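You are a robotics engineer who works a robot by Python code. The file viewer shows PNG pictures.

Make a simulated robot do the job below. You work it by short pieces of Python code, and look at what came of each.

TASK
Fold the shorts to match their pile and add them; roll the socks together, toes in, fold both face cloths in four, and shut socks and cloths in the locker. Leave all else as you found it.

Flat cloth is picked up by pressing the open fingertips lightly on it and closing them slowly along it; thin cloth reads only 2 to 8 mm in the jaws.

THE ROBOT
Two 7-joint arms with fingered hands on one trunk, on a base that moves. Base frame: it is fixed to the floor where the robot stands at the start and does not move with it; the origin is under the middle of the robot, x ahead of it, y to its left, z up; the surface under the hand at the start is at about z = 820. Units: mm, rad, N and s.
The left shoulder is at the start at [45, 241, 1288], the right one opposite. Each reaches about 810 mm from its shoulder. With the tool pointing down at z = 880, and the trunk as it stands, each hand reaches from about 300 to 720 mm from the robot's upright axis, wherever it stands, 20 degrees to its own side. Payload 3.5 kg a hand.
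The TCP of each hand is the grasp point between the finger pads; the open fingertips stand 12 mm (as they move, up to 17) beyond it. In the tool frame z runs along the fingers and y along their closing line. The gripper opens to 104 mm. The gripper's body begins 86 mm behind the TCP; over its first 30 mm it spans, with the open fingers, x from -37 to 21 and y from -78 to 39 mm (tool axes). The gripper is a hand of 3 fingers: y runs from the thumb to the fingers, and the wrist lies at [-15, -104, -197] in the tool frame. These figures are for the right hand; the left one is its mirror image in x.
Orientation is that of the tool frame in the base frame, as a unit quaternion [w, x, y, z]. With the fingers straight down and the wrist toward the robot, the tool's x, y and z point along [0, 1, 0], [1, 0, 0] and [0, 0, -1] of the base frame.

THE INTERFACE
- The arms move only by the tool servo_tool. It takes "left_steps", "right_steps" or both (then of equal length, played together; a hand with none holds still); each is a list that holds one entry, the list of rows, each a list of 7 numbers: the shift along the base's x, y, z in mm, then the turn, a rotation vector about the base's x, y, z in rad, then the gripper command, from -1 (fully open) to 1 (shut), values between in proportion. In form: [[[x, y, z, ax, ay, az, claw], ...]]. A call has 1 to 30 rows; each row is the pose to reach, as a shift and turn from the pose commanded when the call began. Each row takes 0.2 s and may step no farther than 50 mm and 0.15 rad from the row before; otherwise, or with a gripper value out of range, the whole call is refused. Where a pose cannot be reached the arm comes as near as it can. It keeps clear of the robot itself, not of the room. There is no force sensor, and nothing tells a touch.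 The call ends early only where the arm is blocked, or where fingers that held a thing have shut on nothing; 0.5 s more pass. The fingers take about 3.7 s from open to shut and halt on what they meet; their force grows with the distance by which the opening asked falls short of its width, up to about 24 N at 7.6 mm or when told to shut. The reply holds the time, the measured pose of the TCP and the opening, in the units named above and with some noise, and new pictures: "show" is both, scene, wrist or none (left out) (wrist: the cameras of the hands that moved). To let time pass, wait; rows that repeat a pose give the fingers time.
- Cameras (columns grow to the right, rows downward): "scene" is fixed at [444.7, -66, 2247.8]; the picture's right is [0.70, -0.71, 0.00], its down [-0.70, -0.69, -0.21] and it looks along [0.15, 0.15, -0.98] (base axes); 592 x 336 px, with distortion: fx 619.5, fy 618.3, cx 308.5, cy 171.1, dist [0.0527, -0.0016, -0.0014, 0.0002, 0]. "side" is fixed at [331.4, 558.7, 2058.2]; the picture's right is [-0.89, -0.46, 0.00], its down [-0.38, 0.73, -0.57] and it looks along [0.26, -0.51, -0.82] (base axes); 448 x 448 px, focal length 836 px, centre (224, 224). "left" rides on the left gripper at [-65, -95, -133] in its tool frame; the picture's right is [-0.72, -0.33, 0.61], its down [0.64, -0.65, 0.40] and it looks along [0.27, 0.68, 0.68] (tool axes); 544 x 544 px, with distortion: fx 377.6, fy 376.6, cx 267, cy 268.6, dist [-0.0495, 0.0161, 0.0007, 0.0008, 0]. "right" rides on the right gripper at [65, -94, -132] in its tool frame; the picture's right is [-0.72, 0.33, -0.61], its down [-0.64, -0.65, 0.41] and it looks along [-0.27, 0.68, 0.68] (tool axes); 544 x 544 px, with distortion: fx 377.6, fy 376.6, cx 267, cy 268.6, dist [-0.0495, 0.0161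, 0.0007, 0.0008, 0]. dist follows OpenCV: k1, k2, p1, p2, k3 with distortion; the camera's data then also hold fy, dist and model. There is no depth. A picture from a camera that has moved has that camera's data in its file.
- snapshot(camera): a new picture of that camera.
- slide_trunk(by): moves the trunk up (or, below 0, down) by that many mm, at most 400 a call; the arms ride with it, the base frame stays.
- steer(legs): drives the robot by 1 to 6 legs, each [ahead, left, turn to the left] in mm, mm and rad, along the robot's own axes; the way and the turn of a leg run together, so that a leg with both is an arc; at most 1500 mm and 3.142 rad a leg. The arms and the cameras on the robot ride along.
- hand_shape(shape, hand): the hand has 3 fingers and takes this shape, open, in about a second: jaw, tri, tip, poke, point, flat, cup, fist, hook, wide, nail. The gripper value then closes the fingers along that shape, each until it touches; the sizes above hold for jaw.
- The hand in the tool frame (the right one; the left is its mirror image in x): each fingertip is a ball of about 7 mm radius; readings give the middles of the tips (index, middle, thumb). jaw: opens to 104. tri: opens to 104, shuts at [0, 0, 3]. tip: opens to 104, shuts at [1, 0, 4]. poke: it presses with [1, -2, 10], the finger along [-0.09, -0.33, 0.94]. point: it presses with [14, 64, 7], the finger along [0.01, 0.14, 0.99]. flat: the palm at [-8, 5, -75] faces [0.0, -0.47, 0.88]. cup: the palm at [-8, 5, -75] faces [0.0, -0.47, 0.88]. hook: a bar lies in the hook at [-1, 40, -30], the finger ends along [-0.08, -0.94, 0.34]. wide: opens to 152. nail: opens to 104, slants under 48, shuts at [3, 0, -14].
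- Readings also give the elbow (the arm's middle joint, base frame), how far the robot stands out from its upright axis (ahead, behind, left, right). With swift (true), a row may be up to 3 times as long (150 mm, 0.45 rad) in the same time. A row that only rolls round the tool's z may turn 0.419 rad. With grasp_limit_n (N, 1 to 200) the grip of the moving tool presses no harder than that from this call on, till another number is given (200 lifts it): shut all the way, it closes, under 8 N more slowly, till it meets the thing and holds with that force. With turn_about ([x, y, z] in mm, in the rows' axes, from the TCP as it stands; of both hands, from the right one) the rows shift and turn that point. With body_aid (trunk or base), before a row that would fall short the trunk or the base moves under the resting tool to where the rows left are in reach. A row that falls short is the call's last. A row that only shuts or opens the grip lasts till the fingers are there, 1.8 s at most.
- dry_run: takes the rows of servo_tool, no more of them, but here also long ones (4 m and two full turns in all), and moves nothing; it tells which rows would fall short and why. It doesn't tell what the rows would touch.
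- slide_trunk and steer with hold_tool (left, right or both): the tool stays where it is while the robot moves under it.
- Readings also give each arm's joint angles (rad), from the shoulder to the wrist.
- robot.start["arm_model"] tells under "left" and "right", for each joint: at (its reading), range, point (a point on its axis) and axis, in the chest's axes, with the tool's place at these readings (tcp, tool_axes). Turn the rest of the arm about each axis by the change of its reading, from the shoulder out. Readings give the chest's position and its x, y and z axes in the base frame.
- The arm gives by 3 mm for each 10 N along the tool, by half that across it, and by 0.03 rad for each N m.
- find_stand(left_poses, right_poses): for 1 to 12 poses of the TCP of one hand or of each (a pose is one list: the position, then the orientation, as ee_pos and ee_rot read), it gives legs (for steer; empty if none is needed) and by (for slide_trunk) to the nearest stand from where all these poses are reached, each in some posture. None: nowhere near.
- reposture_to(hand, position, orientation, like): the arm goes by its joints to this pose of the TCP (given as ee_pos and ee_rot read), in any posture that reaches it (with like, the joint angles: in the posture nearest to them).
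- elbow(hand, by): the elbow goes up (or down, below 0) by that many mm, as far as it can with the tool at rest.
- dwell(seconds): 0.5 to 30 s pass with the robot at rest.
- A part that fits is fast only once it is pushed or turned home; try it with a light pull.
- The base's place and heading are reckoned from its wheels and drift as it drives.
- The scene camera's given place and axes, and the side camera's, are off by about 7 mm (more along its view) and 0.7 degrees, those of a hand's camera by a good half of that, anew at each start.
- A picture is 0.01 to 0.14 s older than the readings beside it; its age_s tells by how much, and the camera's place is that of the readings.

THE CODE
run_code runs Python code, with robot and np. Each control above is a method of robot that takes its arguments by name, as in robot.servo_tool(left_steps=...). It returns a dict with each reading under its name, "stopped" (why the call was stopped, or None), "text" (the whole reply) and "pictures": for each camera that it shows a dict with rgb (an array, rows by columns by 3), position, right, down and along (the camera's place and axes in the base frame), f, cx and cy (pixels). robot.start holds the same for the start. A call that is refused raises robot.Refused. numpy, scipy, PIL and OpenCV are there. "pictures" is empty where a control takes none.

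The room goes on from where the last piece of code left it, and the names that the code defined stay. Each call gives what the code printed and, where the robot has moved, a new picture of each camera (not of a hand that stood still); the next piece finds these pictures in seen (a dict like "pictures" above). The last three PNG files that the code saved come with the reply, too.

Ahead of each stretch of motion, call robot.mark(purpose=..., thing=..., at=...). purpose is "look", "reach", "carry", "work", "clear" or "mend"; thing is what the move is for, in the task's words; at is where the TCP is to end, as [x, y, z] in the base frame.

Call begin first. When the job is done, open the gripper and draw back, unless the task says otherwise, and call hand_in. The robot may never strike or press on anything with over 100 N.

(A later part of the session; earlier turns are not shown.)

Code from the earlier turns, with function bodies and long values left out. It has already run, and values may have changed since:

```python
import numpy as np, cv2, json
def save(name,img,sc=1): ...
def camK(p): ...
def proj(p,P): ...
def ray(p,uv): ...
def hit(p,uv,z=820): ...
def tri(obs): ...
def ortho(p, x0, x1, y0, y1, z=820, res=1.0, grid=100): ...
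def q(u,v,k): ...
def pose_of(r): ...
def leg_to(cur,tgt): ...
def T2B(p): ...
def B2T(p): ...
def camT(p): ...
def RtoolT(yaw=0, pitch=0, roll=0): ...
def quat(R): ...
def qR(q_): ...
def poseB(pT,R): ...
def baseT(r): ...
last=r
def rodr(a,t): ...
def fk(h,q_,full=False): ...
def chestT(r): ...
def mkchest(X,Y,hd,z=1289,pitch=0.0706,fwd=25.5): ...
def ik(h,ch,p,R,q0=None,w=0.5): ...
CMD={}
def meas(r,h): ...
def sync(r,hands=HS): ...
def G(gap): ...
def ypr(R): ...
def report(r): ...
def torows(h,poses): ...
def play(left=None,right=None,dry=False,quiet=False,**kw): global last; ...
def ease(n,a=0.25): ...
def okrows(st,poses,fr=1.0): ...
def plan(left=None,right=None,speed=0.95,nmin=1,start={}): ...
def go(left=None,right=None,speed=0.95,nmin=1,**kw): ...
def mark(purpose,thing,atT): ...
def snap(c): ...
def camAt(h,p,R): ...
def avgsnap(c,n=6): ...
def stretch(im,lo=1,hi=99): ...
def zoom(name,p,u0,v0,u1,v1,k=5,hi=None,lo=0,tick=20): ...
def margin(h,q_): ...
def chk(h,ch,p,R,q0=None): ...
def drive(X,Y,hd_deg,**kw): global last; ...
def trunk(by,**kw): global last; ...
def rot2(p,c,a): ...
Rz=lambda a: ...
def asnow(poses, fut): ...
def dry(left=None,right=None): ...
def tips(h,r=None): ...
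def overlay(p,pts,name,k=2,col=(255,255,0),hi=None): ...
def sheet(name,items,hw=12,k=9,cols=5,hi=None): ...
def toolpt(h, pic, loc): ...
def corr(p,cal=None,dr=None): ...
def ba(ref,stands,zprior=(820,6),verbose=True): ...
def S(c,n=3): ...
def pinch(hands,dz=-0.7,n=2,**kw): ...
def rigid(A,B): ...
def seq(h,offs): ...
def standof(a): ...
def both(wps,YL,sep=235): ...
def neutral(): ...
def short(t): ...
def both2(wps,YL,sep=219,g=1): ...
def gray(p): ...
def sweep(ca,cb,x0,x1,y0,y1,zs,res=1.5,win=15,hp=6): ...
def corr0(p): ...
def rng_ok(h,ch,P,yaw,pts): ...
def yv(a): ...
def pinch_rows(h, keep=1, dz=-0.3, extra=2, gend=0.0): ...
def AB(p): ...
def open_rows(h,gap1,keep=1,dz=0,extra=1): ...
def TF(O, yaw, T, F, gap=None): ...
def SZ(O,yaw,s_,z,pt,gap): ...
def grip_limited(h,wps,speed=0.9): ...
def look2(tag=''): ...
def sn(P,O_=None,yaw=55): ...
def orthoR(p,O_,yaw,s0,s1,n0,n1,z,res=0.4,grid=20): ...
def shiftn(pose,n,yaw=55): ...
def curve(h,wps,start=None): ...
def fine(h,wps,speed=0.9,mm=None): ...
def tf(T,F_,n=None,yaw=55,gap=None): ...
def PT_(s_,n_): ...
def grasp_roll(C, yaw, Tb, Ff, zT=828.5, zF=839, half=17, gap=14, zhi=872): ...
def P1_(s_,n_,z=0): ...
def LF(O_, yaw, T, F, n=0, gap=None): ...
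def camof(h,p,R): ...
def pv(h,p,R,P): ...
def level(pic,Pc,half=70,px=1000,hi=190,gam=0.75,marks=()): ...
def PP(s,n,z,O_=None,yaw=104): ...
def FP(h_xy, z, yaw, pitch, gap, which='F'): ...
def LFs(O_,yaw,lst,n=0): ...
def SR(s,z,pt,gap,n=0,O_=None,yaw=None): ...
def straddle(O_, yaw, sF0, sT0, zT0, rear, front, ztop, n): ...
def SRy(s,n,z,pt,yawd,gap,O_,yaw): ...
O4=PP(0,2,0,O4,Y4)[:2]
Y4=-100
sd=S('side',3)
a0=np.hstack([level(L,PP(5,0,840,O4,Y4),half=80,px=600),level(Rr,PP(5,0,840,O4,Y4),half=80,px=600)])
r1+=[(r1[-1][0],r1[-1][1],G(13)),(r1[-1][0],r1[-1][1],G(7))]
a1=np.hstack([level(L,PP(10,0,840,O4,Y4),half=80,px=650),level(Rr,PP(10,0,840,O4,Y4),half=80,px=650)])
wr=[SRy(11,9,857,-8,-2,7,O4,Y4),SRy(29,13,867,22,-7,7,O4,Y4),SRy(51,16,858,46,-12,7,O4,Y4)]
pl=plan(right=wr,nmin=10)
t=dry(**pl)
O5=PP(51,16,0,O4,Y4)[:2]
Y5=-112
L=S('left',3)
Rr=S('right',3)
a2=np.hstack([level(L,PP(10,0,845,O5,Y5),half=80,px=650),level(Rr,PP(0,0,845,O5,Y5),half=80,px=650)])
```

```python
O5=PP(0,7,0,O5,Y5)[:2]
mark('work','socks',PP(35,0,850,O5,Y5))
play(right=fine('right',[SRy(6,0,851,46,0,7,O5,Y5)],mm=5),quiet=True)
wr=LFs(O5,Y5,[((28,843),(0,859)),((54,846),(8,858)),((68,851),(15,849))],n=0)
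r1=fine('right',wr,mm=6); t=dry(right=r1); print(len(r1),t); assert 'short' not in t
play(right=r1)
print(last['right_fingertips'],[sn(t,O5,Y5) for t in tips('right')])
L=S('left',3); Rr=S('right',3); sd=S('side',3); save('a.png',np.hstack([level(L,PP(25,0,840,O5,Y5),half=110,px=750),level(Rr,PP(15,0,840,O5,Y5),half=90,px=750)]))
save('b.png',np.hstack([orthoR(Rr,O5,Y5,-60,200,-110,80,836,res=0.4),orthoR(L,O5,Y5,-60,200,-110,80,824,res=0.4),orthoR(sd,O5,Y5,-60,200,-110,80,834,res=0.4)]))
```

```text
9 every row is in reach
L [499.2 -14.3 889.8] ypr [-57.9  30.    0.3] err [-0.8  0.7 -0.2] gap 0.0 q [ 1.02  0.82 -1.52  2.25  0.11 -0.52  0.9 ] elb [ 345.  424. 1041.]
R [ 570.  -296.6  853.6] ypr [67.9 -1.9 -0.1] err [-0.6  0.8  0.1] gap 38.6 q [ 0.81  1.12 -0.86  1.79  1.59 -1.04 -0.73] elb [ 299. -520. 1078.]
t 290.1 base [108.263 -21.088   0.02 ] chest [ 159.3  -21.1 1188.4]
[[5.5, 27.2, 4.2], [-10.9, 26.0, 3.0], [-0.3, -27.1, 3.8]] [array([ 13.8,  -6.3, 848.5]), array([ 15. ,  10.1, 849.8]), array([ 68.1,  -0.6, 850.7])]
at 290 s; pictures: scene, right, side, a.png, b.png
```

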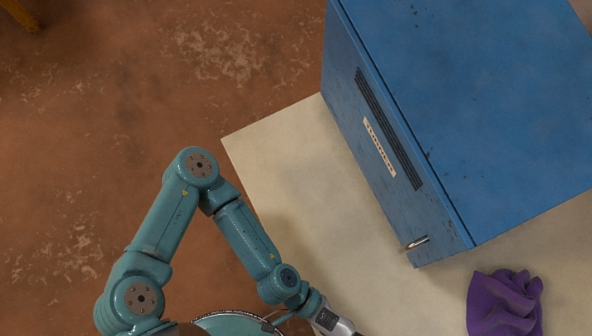

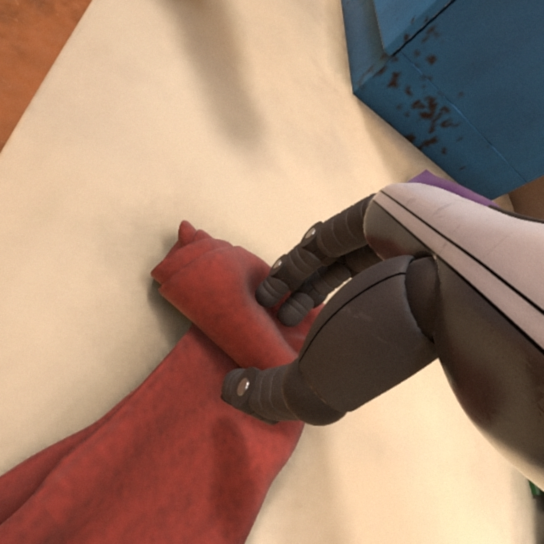

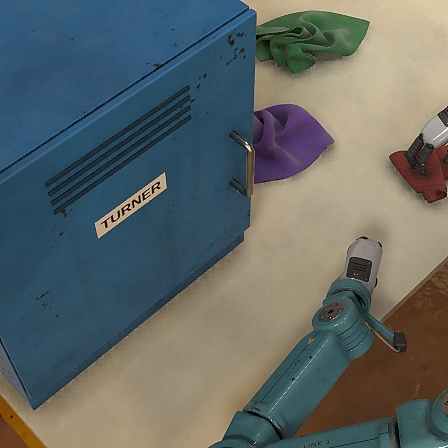

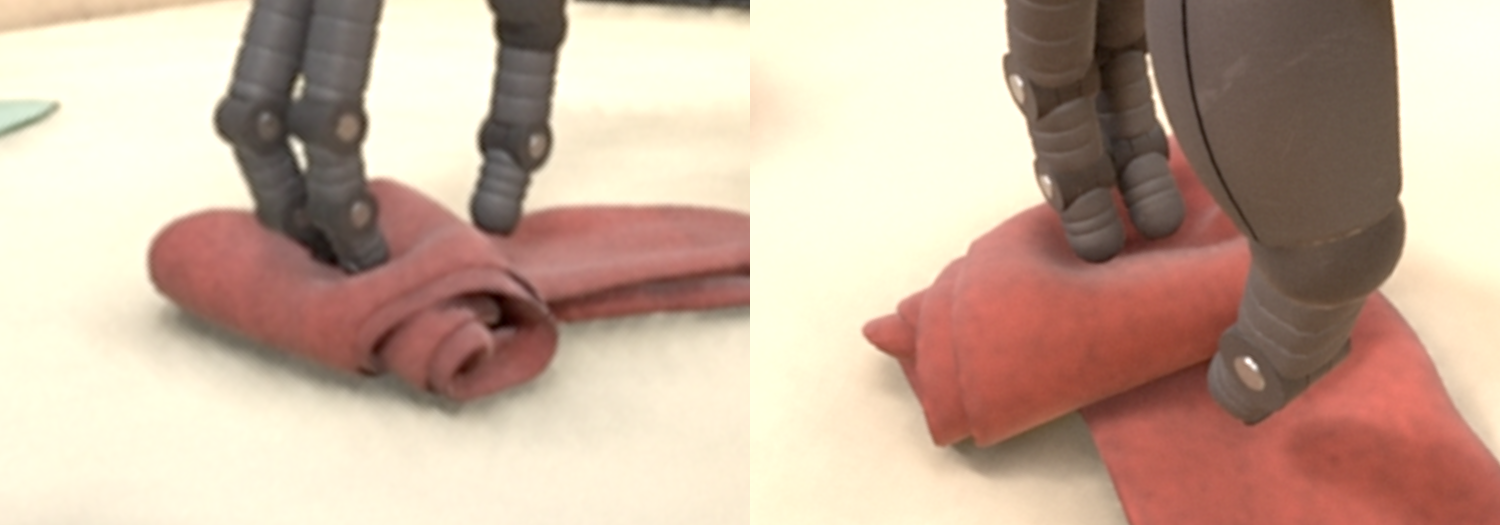

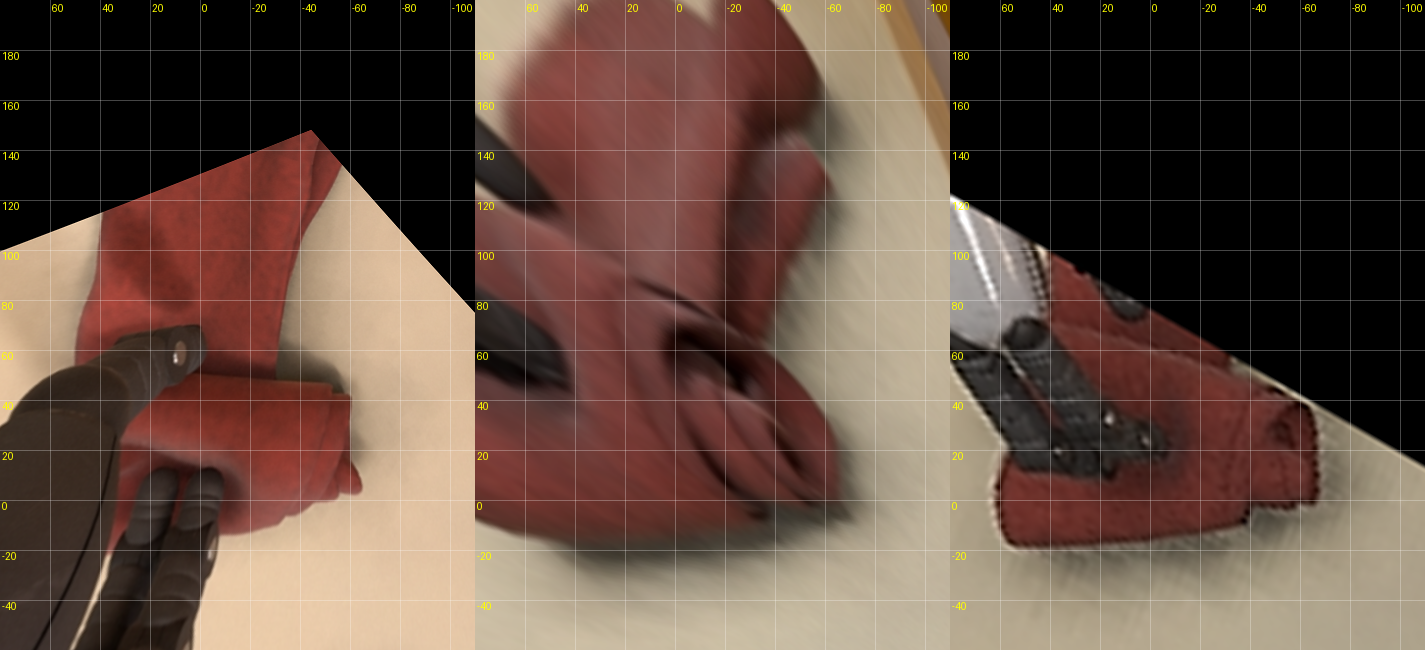

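```python
wr=straddle(O5,Y5,14,68,851,-22,44,860,0)
r1=fine('right',wr,mm=12); t=dry(right=r1); print(len(r1),t); assert 'short' not in t
mark('work','socks',wr[-1][0]); play(right=r1,quiet=True)
L=S('left',3); Rr=S('right',3); a0=np.hstack([level(L,PP(15,0,840,O5,Y5),half=90,px=700),level(Rr,PP(15,0,840,O5,Y5),half=90,px=700)])
save('a.png',a0); print([sn(t,O5,Y5) for t in tips('right')])
save('b.png',orthoR(Rr,O5,Y5,-60,160,-110,80,840,res=0.4))
```

```text
14 every row is in reach
[array([-39.5,  -6.1, 828.8]), array([-39.2,  10.4, 828.1]), array([ 31.9,  -0. , 856.2])]
at 293 s; pictures: scene, right, side, a.png, b.png
```

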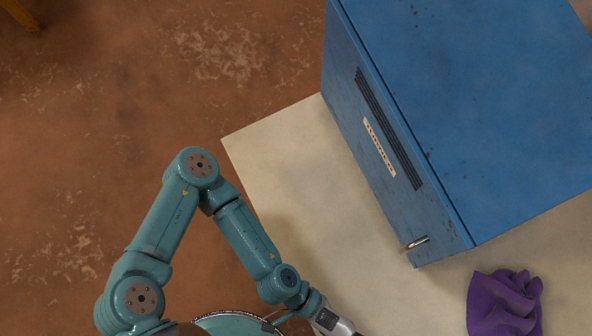

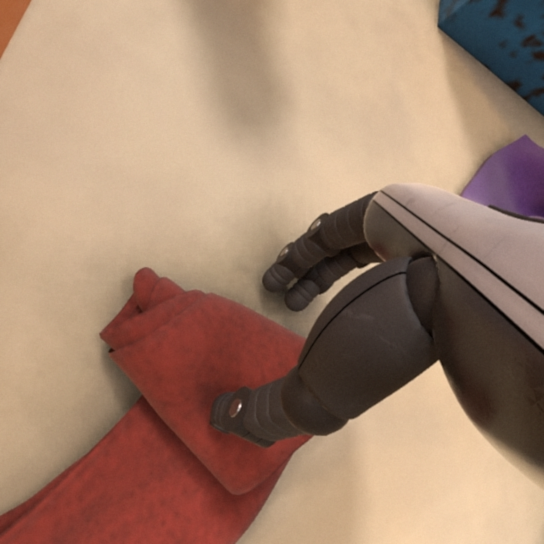

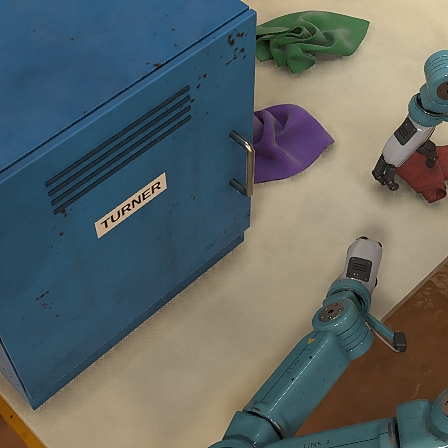

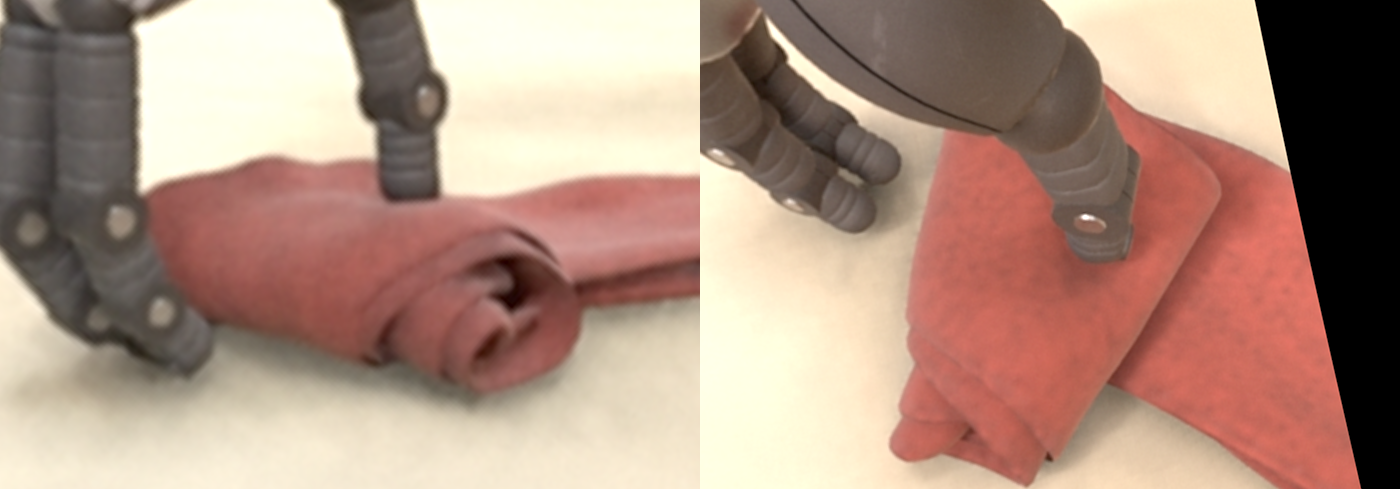

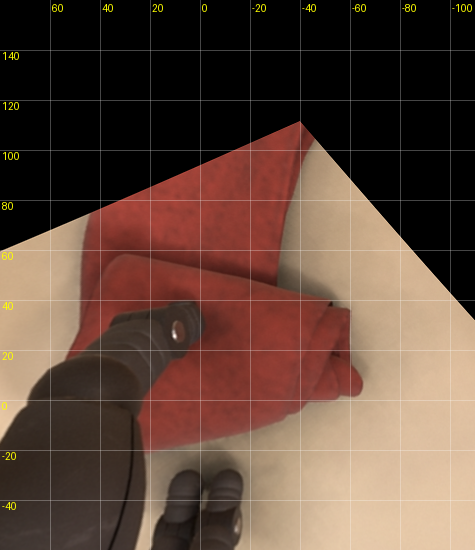

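```python
wr=LFs(O5,Y5,[((33,850),(-34,828.8)),((34,848),(-14,828.8)),((35,848),(6,829.2))],n=2)
r1=fine('right',wr,mm=6); r1+=[(r1[-1][0],r1[-1][1],G(14)),(r1[-1][0],r1[-1][1],G(8))]
t=dry(right=r1); print(len(r1),t); assert 'short' not in t
mark('work','socks',wr[-1][0]); play(right=r1)
print(last['right_fingertips'],[sn(t,O5,Y5) for t in tips('right')])
L=S('left',3); Rr=S('right',3); a1=np.hstack([level(L,PP(20,0,840,O5,Y5),half=90,px=650),level(Rr,PP(20,0,840,O5,Y5),half=90,px=650)])
wr=[SRy(23,2,859,-8,-2,8,O5,Y5),SRy(42,1,870,22,-7,8,O5,Y5),SRy(66,-1,860,46,-12,8,O5,Y5)]
pl=plan(right=wr,nmin=10); t=dry(**pl); print(len(pl['right']),t); assert 'short' not in t
mark('work','socks',wr[-1][0]); play(**pl)
O6=PP(66,-1,0,O5,Y5)[:2]; Y6=-124
print(last['right_fingertips'],[sn(t,O6,Y6) for t in tips('right')])
L=S('left',3); Rr=S('right',3); a2=np.hstack([level(L,PP(25,0,845,O6,Y6),half=110,px=650),level(Rr,PP(0,0,845,O6,Y6),half=90,px=650)])
save('a.png',np.vstack([a1,a2]))
```

```text
10 every row is in reach
L [499.2 -14.2 889.8] ypr [-57.9  30.    0.3] err [-0.8  0.8 -0.2] gap 0.0 q [ 1.02  0.82 -1.52  2.25  0.11 -0.53  0.9 ] elb [ 345.  424. 1041.]
R [ 581.4 -276.5  842. ] ypr [ 67.8 -33.1  -0.1] err [0.4 0.5 0.5] gap 14.0 q [ 1.13  0.77 -1.14  1.66  1.19 -1.54 -0.37] elb [ 392. -448. 1066.]
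t 296.2 base [108.263 -21.088   0.02 ] chest [ 159.5  -21.  1187.8]
[[5.0, 12.0, 2.8], [-11.2, 13.3, 2.4], [0.4, -10.5, 2.1]] [array([  9.4,  -2.8, 833.1]), array([  8.2,  13.4, 832.7]), array([ 27.9,   1.8, 846. ])]
13 every row is in reach
L [499.3 -14.3 889.8] ypr [-57.9  29.9   0.2] err [-0.7  0.7 -0.2] gap 0.0 q [ 1.02  0.82 -1.52  2.25  0.11 -0.53  0.9 ] elb [ 345.  424. 1041.]
R [ 560.1 -319.5  859.6] ypr [56.2 46.  -0.2] err [-0.3  0.4 -0.4] gap 9.4 q [-0.04  0.96 -0.1   1.58  2.57 -0.88 -1.8 ] elb [ 186. -507. 1007.]
t 300.6 base [108.263 -21.088   0.02 ] chest [ 159.7  -21.  1187.8]
[[6.4, 13.0, 5.2], [-12.3, 13.8, 3.5], [0.5, -12.4, 2.9]] [array([-12.9,  -6.9, 865.3]), array([-12.3,  11.8, 867.1]), array([  6.4,  -1. , 848.7])]
at 301 s; pictures: scene, right, side, a.png
```

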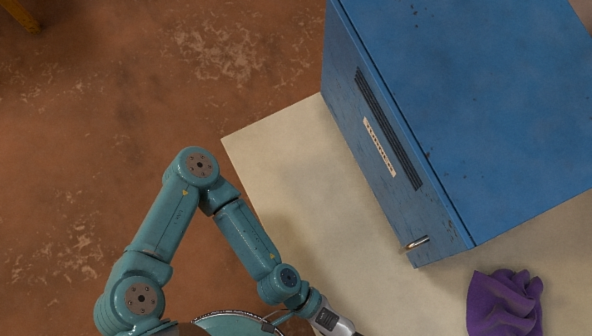

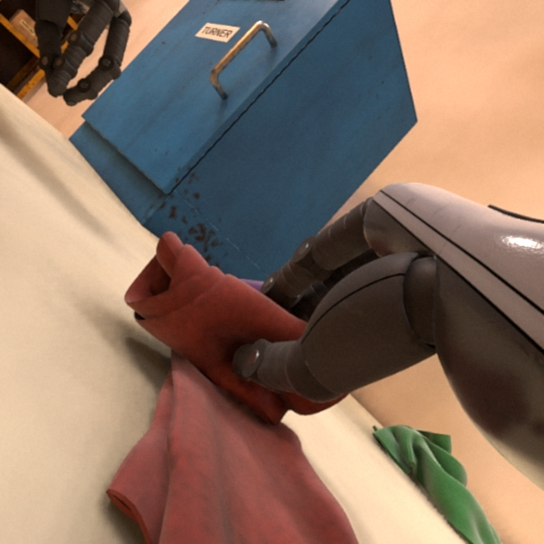

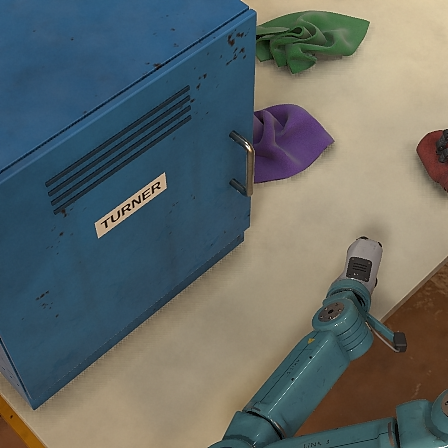

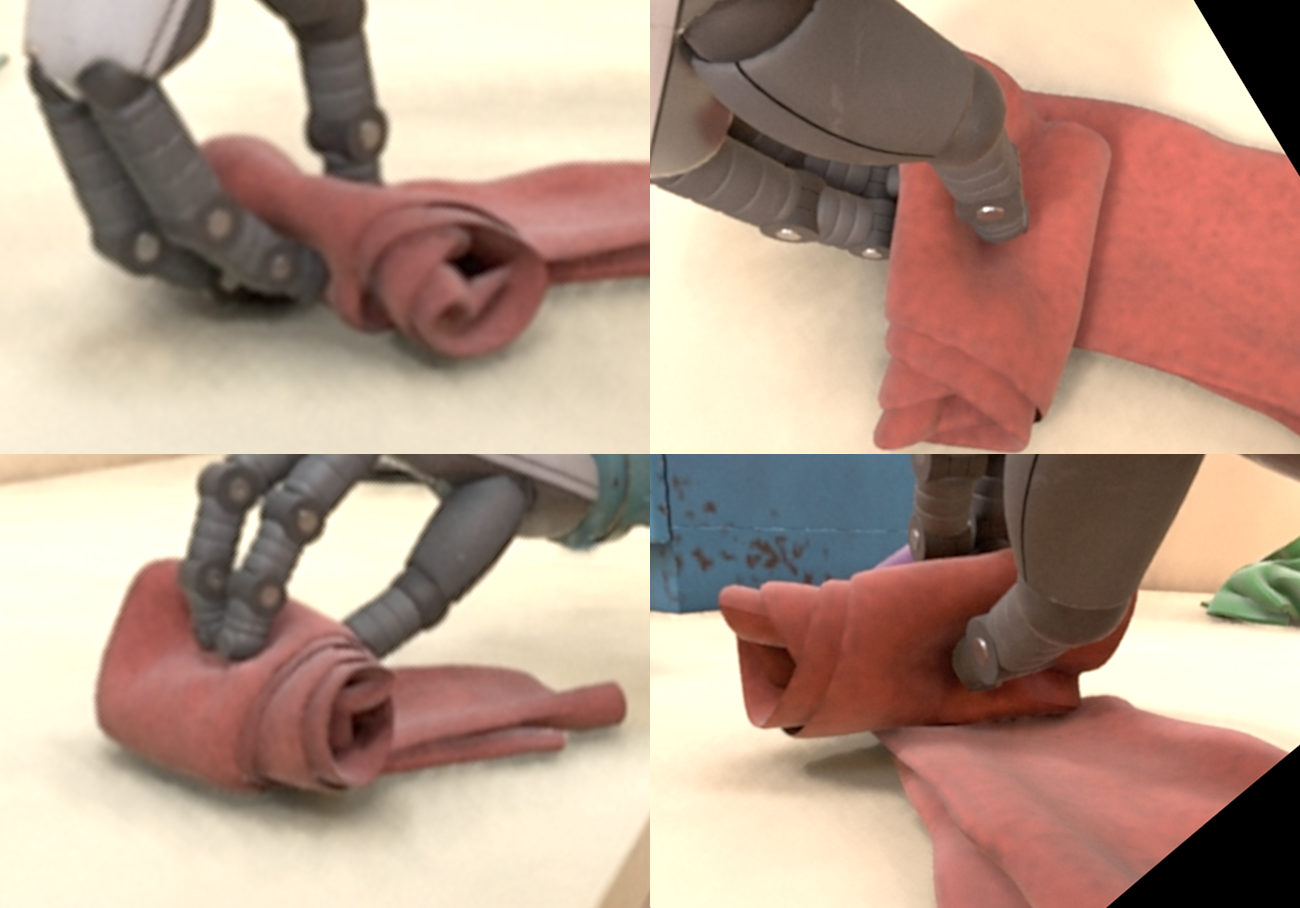

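```python
O6=PP(0,5,0,O6,Y6)[:2]
mark('work','socks',PP(40,0,852,O6,Y6))
play(right=fine('right',[SRy(8,0,853,46,0,8,O6,Y6)],mm=5),quiet=True)
wr=LFs(O6,Y6,[((32,844),(2,862)),((60,847),(11,861)),((76,853),(20,852))],n=0)
r1=fine('right',wr,mm=6); t=dry(right=r1); print(len(r1),t); assert 'short' not in t
play(right=r1)
print(last['right_fingertips'],[sn(t,O6,Y6) for t in tips('right')])
L=S('left',3); Rr=S('right',3); save('a.png',np.hstack([level(L,PP(35,0,840,O6,Y6),half=110,px=750),level(Rr,PP(25,0,840,O6,Y6),half=90,px=750)]))
save('b.png',np.hstack([orthoR(Rr,O6,Y6,-60,160,-110,80,836,res=0.4),orthoR(L,O6,Y6,-60,160,-110,80,826,res=0.4)]))
```

```text
9 every row is in reach
L [499.2 -14.2 889.9] ypr [-57.9  30.    0.3] err [-0.8  0.8 -0.1] gap 0.0 q [ 1.02  0.82 -1.52  2.25  0.11 -0.52  0.9 ] elb [ 345.  424. 1041.]
R [ 537.9 -361.7  857. ] ypr [55.9 -0.9  0. ] err [0.  0.7 1. ] gap 40.6 q [ 0.38  1.32 -0.49  1.89  1.65 -0.89 -0.69] elb [ 236. -549. 1107.]
t 304.7 base [108.263 -21.088   0.02 ] chest [ 159.2  -21.  1188.7]
[[6.6, 28.8, 4.0], [-11.1, 28.6, 4.0], [-0.2, -28.6, 2.7]] [array([ 18.6,  -6.9, 852.5]), array([ 18.8,  10.8, 852.5]), array([ 76. ,  -0.2, 854.8])]
at 306 s; pictures: scene, right, side, a.png, b.png
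```

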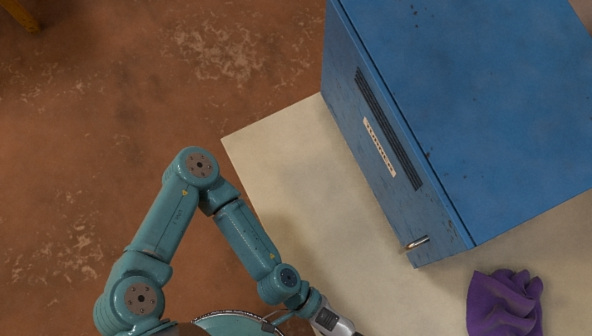

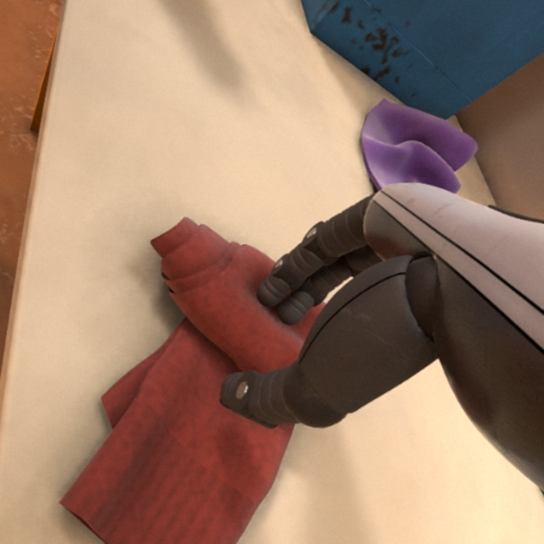

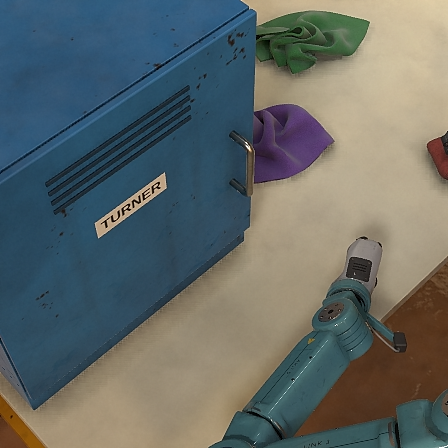

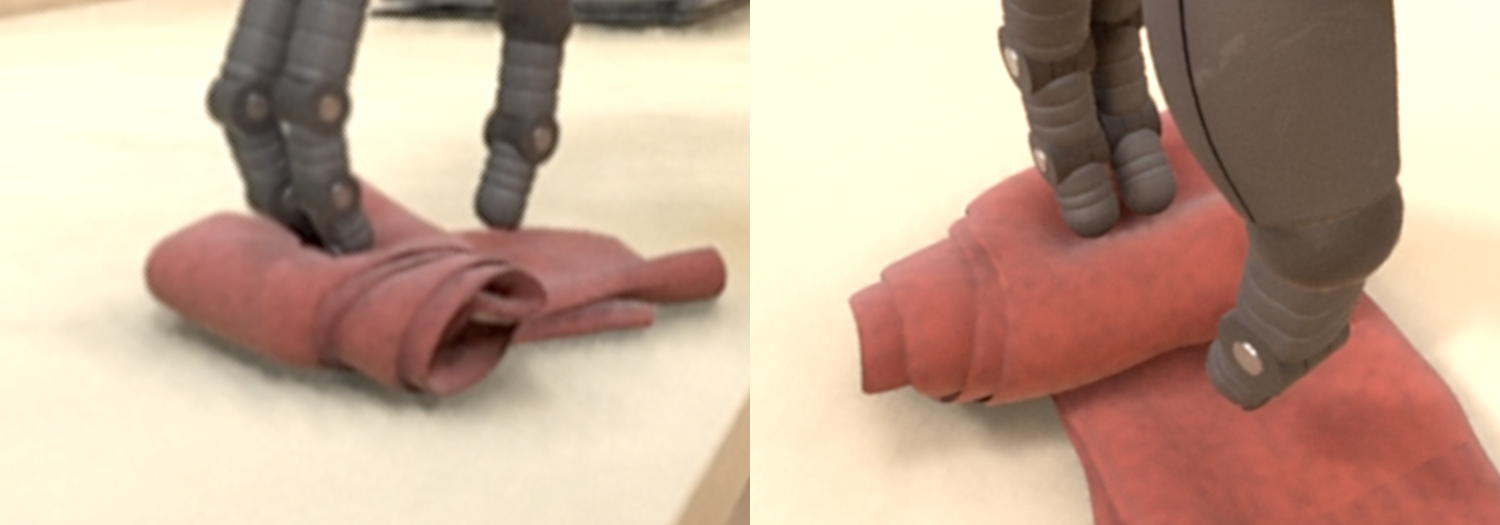

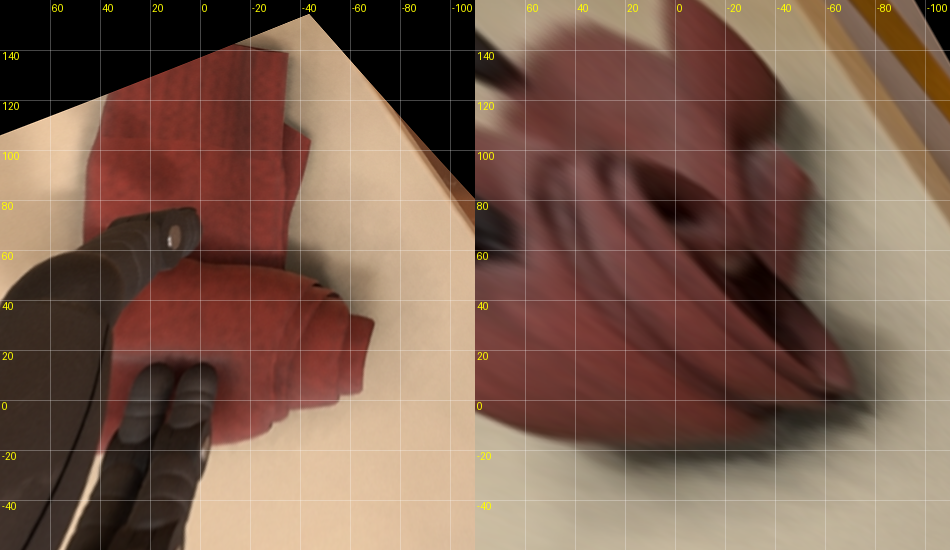

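```python
wr=straddle(O6,Y6,19,76,853,-20,50,863,2)
r1=fine('right',wr,mm=12); t=dry(right=r1); print(len(r1),t); assert 'short' not in t
mark('work','socks',wr[-1][0]); play(right=r1,quiet=True)
L=S('left',3); Rr=S('right',3); a0=np.hstack([level(L,PP(25,0,840,O6,Y6),half=100,px=700),level(Rr,PP(25,0,840,O6,Y6),half=90,px=700)])
save('a.png',a0); print([sn(t,O6,Y6) for t in tips('right')])
save('b.png',orthoR(Rr,O6,Y6,-60,160,-110,80,842,res=0.4))
```

```text
14 every row is in reach
[array([-36.8,  -4.8, 828.7]), array([-38.4,  12.7, 829.3]), array([ 37. ,   1.6, 860.1])]
at 309 s; pictures: scene, right, side, a.png, b.png
```

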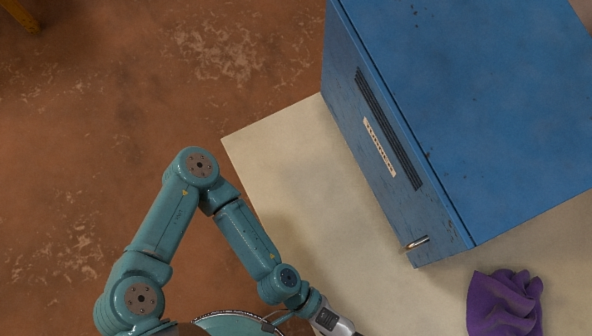

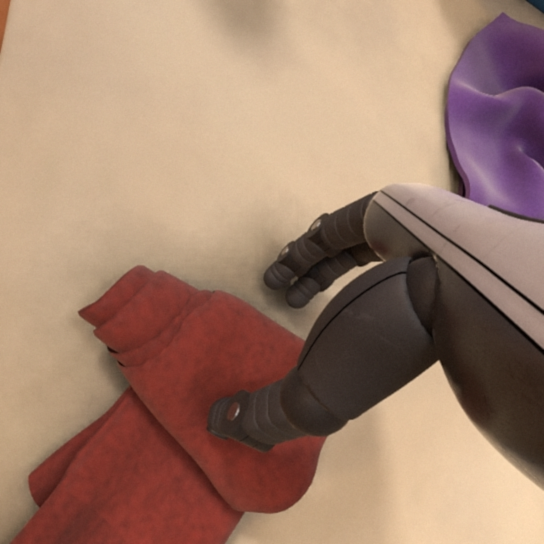

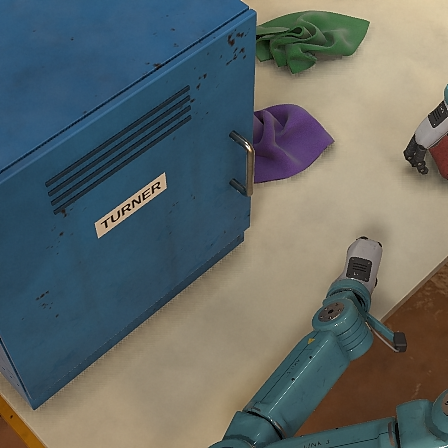

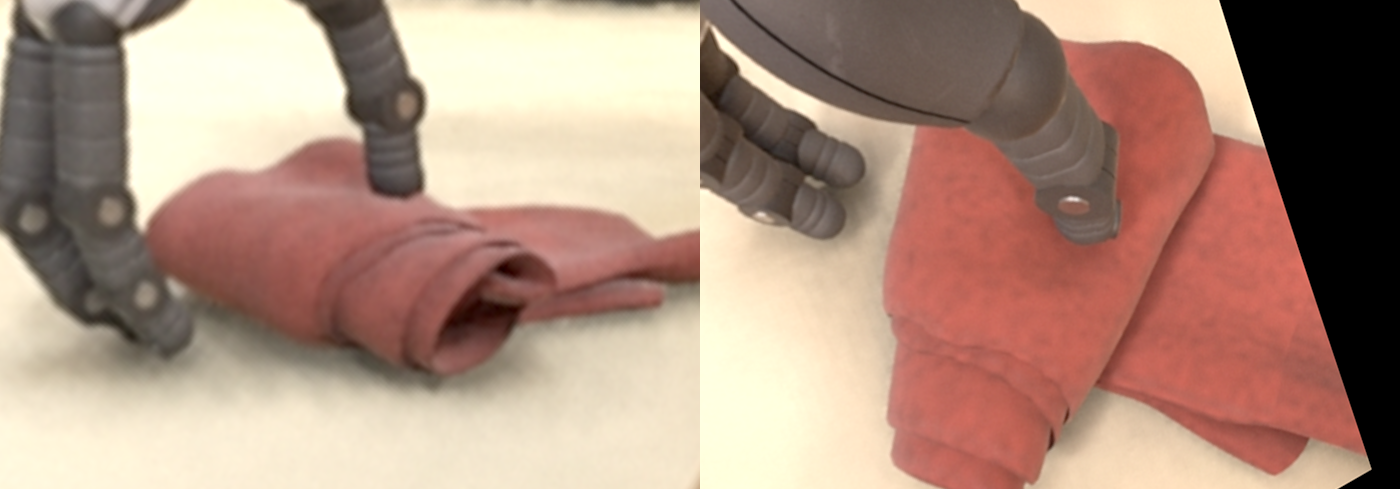

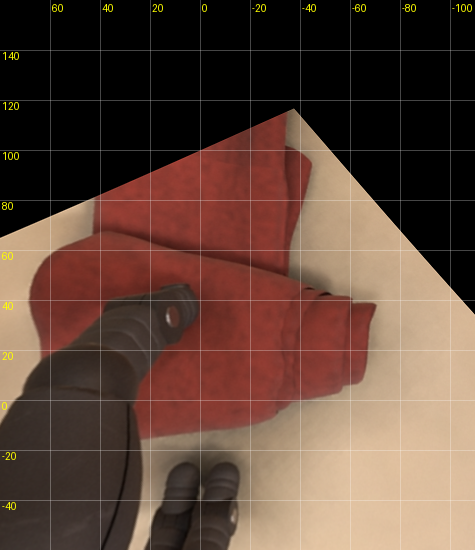

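```python
wr=LFs(O6,Y6,[((40,853),(-30,828.8)),((41,850),(-8,828.8)),((42,850),(12,829.2))],n=2)
r1=fine('right',wr,mm=6); r1+=[(r1[-1][0],r1[-1][1],G(16)),(r1[-1][0],r1[-1][1],G(10))]
t=dry(right=r1); print(len(r1),t); assert 'short' not in t
mark('work','socks',wr[-1][0]); play(right=r1)
print(last['right_fingertips'],[sn(t,O6,Y6) for t in tips('right')])
wr=[SRy(29,2,860,-8,0,10,O6,Y6),SRy(48,3,872,22,0,10,O6,Y6),SRy(74,4,861,46,0,10,O6,Y6)]
pl=plan(right=wr,nmin=10); t=dry(**pl); print(len(pl['right']),t); assert 'short' not in t
mark('work','socks',wr[-1][0]); play(**pl)
O7=PP(74,4,0,O6,Y6)[:2]; Y7=-124
print(last['right_fingertips'],[sn(t,O7,Y7) for t in tips('right')])
L=S('left',3); Rr=S('right',3); a2=np.hstack([level(L,PP(15,0,845,O7,Y7),half=110,px=700),level(Rr,PP(0,0,845,O7,Y7),half=90,px=700)])
save('a.png',a2)
```

```text
10 every row is in reach
L [499.3 -14.2 889.8] ypr [-57.9  30.    0.3] err [-0.7  0.8 -0.2] gap 0.0 q [ 1.02  0.82 -1.52  2.25  0.11 -0.52  0.9 ] elb [ 345.  424. 1041.]
R [ 552.3 -343.8  843.3] ypr [ 55.9 -34.9   0.2] err [-0.   0.7  0.8] gap 15.6 q [ 0.9   0.89 -0.84  1.73  1.12 -1.64 -0.32] elb [ 344. -479. 1049.]
t 312.0 base [108.263 -21.088   0.02 ] chest [ 159.2  -21.  1188.7]
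[[6.4, 14.1, 2.7], [-10.7, 12.6, 2.8], [2.2, -10.7, 2.1]] [array([ 14.4,  -4.8, 833. ]), array([ 15.8,  12.3, 833.8]), array([ 34.4,  -0.6, 847.7])]
13 every row is in reach
L [499.3 -14.2 889.9] ypr [-57.9  30.    0.3] err [-0.7  0.8 -0.1] gap 0.0 q [ 1.02  0.82 -1.52  2.25  0.11 -0.52  0.9 ] elb [ 345.  424. 1041.]
R [ 526.4 -385.6  861. ] ypr [56.  46.1 -0.3] err [-0.1  0.6  0. ] gap 9.8 q [-0.17  0.9   0.19  1.47  2.48 -1.14 -1.77] elb [ 159. -500. 1002.]
t 315.8 base [108.263 -21.088   0.02 ] chest [ 159.4  -21.  1188.1]
[[6.0, 13.9, 4.9], [-11.0, 12.8, 4.2], [0.7, -14.1, 2.9]] [array([-13.6,  -6.4, 867.6]), array([-12.3,  10.6, 867.4]), array([  7.3,  -1.1, 848.8])]
at 316 s; pictures: scene, right, side, a.png
```

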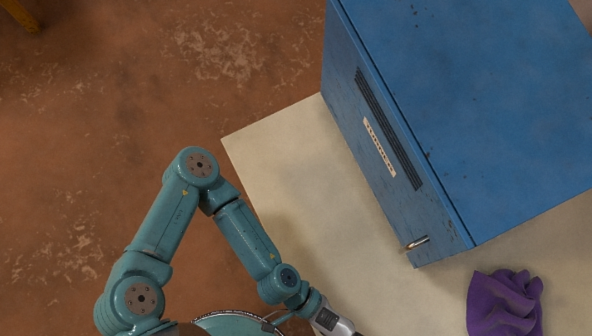

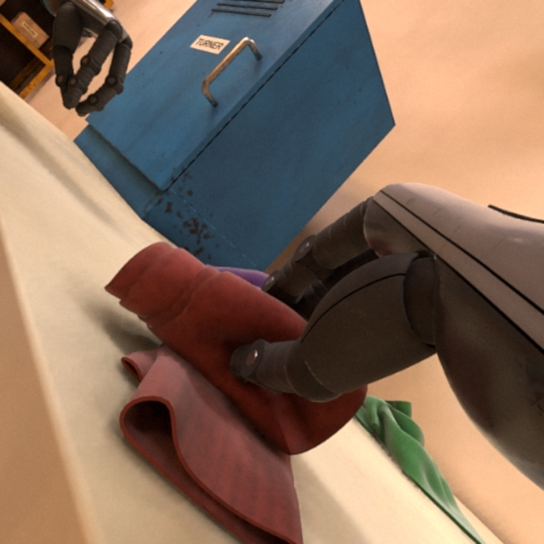

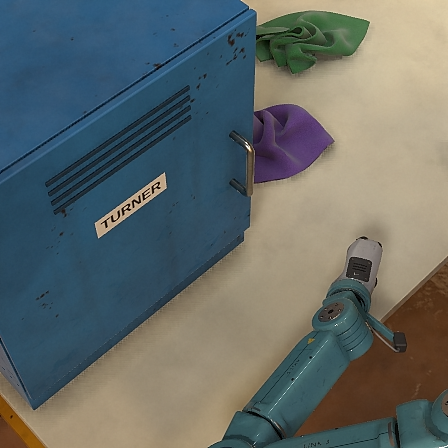

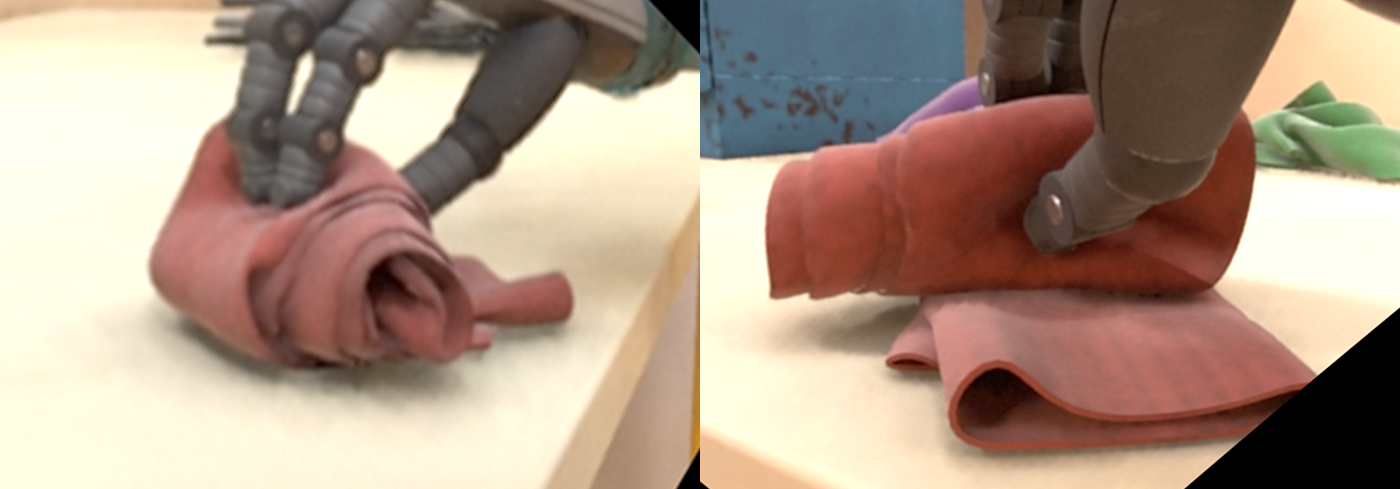

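```python
mark('work','socks',PP(50,0,855,O7,Y7))
play(right=fine('right',[SRy(9,0,855,46,0,10,O7,Y7)],mm=5),quiet=True)
wr=LFs(O7,Y7,[((35,847),(3,865)),((66,852),(14,865)),((84,858),(27,855))],n=0)
r1=fine('right',wr,mm=6); t=dry(right=r1); print(len(r1),t); assert 'short' not in t
play(right=r1)
p,R,g=CMD['right']
mark('clear','socks',p+[25,20,75])
go(right=[(p+[0,0,30],R,g),(p+[25,20,75],RtoolT(45,3),g)],nmin=5)
L=S('left',3); Rr=S('right',3); save('a.png',np.hstack([level(L,PP(25,0,840,O7,Y7),half=110,px=750),level(Rr,PP(25,0,840,O7,Y7),half=110,px=750)]))
save('b.png',orthoR(Rr,O7,Y7,-60,130,-110,100,840,res=0.4))
```

```text
10 every row is in reach
L [499.2 -14.2 889.8] ypr [-57.9  30.    0.3] err [-0.8  0.8 -0.2] gap 0.0 q [ 1.02  0.82 -1.52  2.25  0.1  -0.52  0.9 ] elb [ 345.  424. 1041.]
R [ 496.5 -431.4  860.3] ypr [56.  -2.9 -0.2] err [0.9 0.7 0.3] gap 41.7 q [-0.61  1.45  0.41  1.86  1.88 -0.86 -0.96] elb [ 194. -562. 1151.]
t 319.8 base [108.263 -21.088   0.02 ] chest [ 159.2  -20.9 1188.7]
L [499.4 -14.2 889.8] ypr [-57.9  29.9   0.2] err [-0.6  0.8 -0.2] gap 0.0 q [ 1.02  0.82 -1.52  2.25  0.1  -0.52  0.9 ] elb [ 345.  424. 1041.]
R [ 520.9 -411.3  935.2] ypr [45.2  3.  -0. ] err [0.3 0.8 0.2] gap 41.3 q [-0.55  1.35  0.63  1.99  1.76 -0.97 -0.6 ] elb [ 177. -559. 1132.]
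t 321.6 base [108.263 -21.088   0.02 ] chest [ 159.4  -21.  1188.7]
at 322 s; pictures: scene, right, side, a.png, b.png
```

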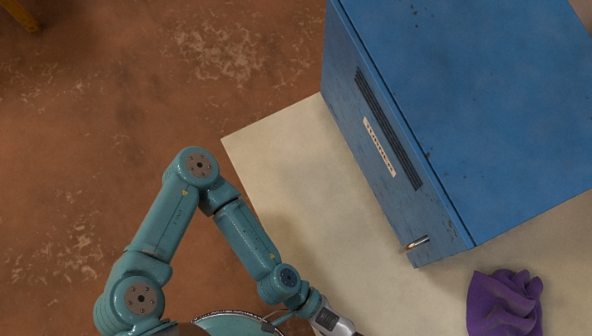

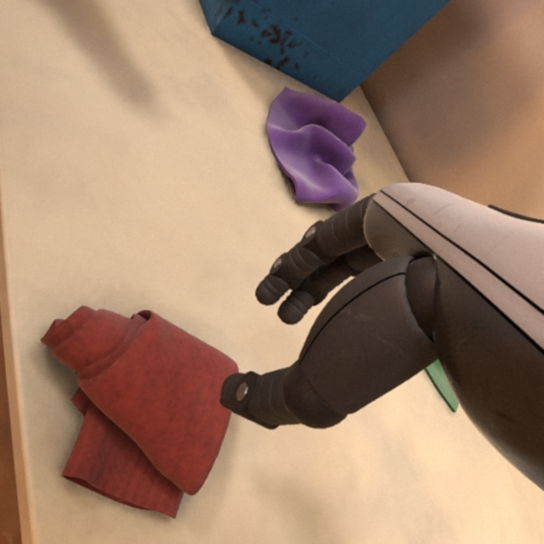

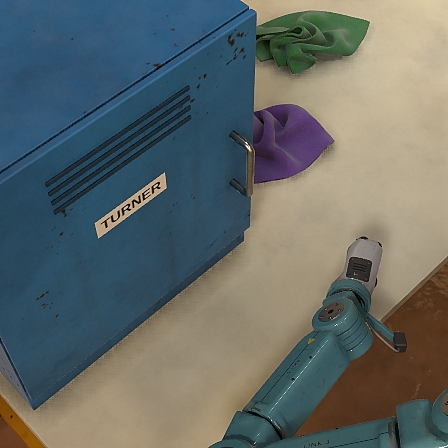

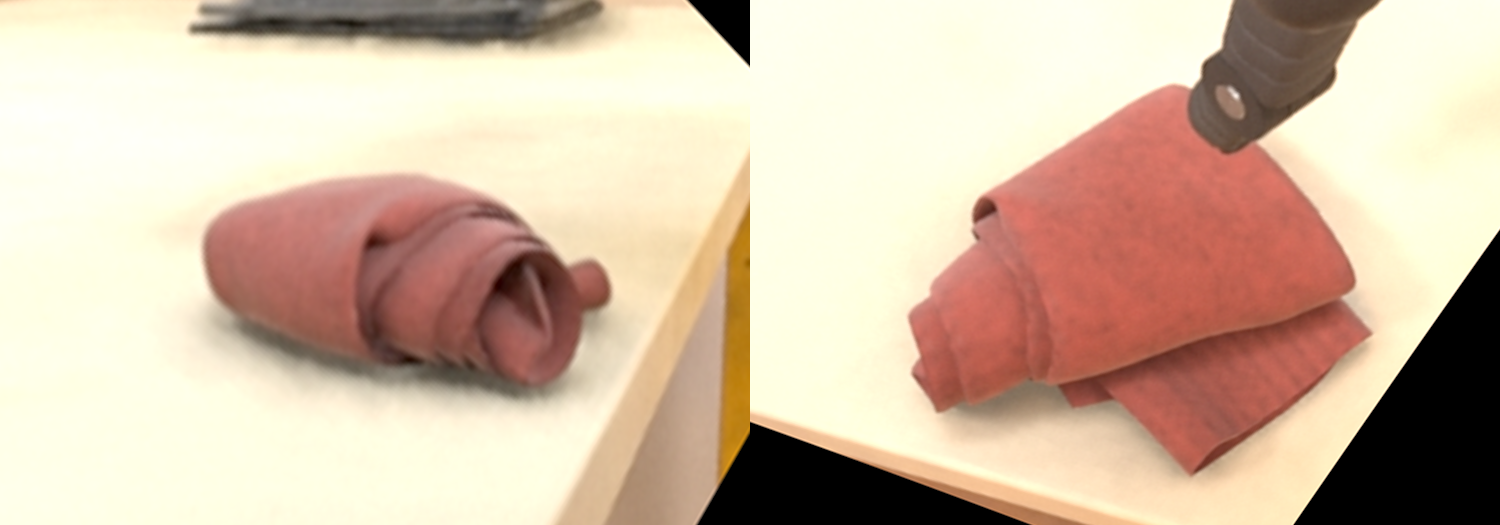

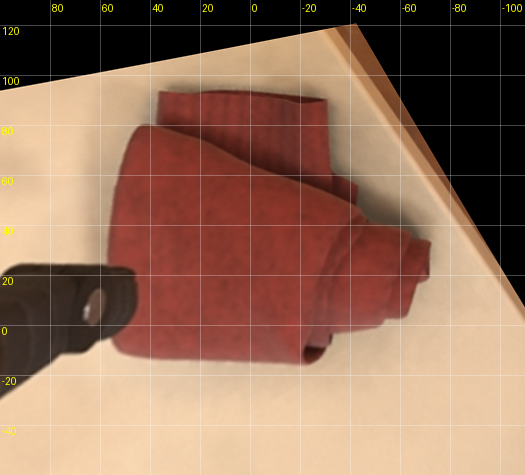

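```python
sd=S('side',10); sc=S('scene',10); Rr=S('right',8); L=S('left',8)
save('a.png',np.hstack([ortho(c_,690,1010,-290,60,z=832,res=0.6,grid=50) for c_ in (sd,sc)]))
save('b.png',np.hstack([level(Rr,(840,-120,835),half=170,px=800,hi=200),level(sd,(960,-390,835),half=190,px=800,hi=170)]))
save('c.png',np.hstack([level(sd,(840,-120,835),half=170,px=800,hi=170),level(sc,(840,-120,835),half=170,px=800,hi=170)]))
```

```text
at 322 s; pictures: a.png, b.png, c.png
```

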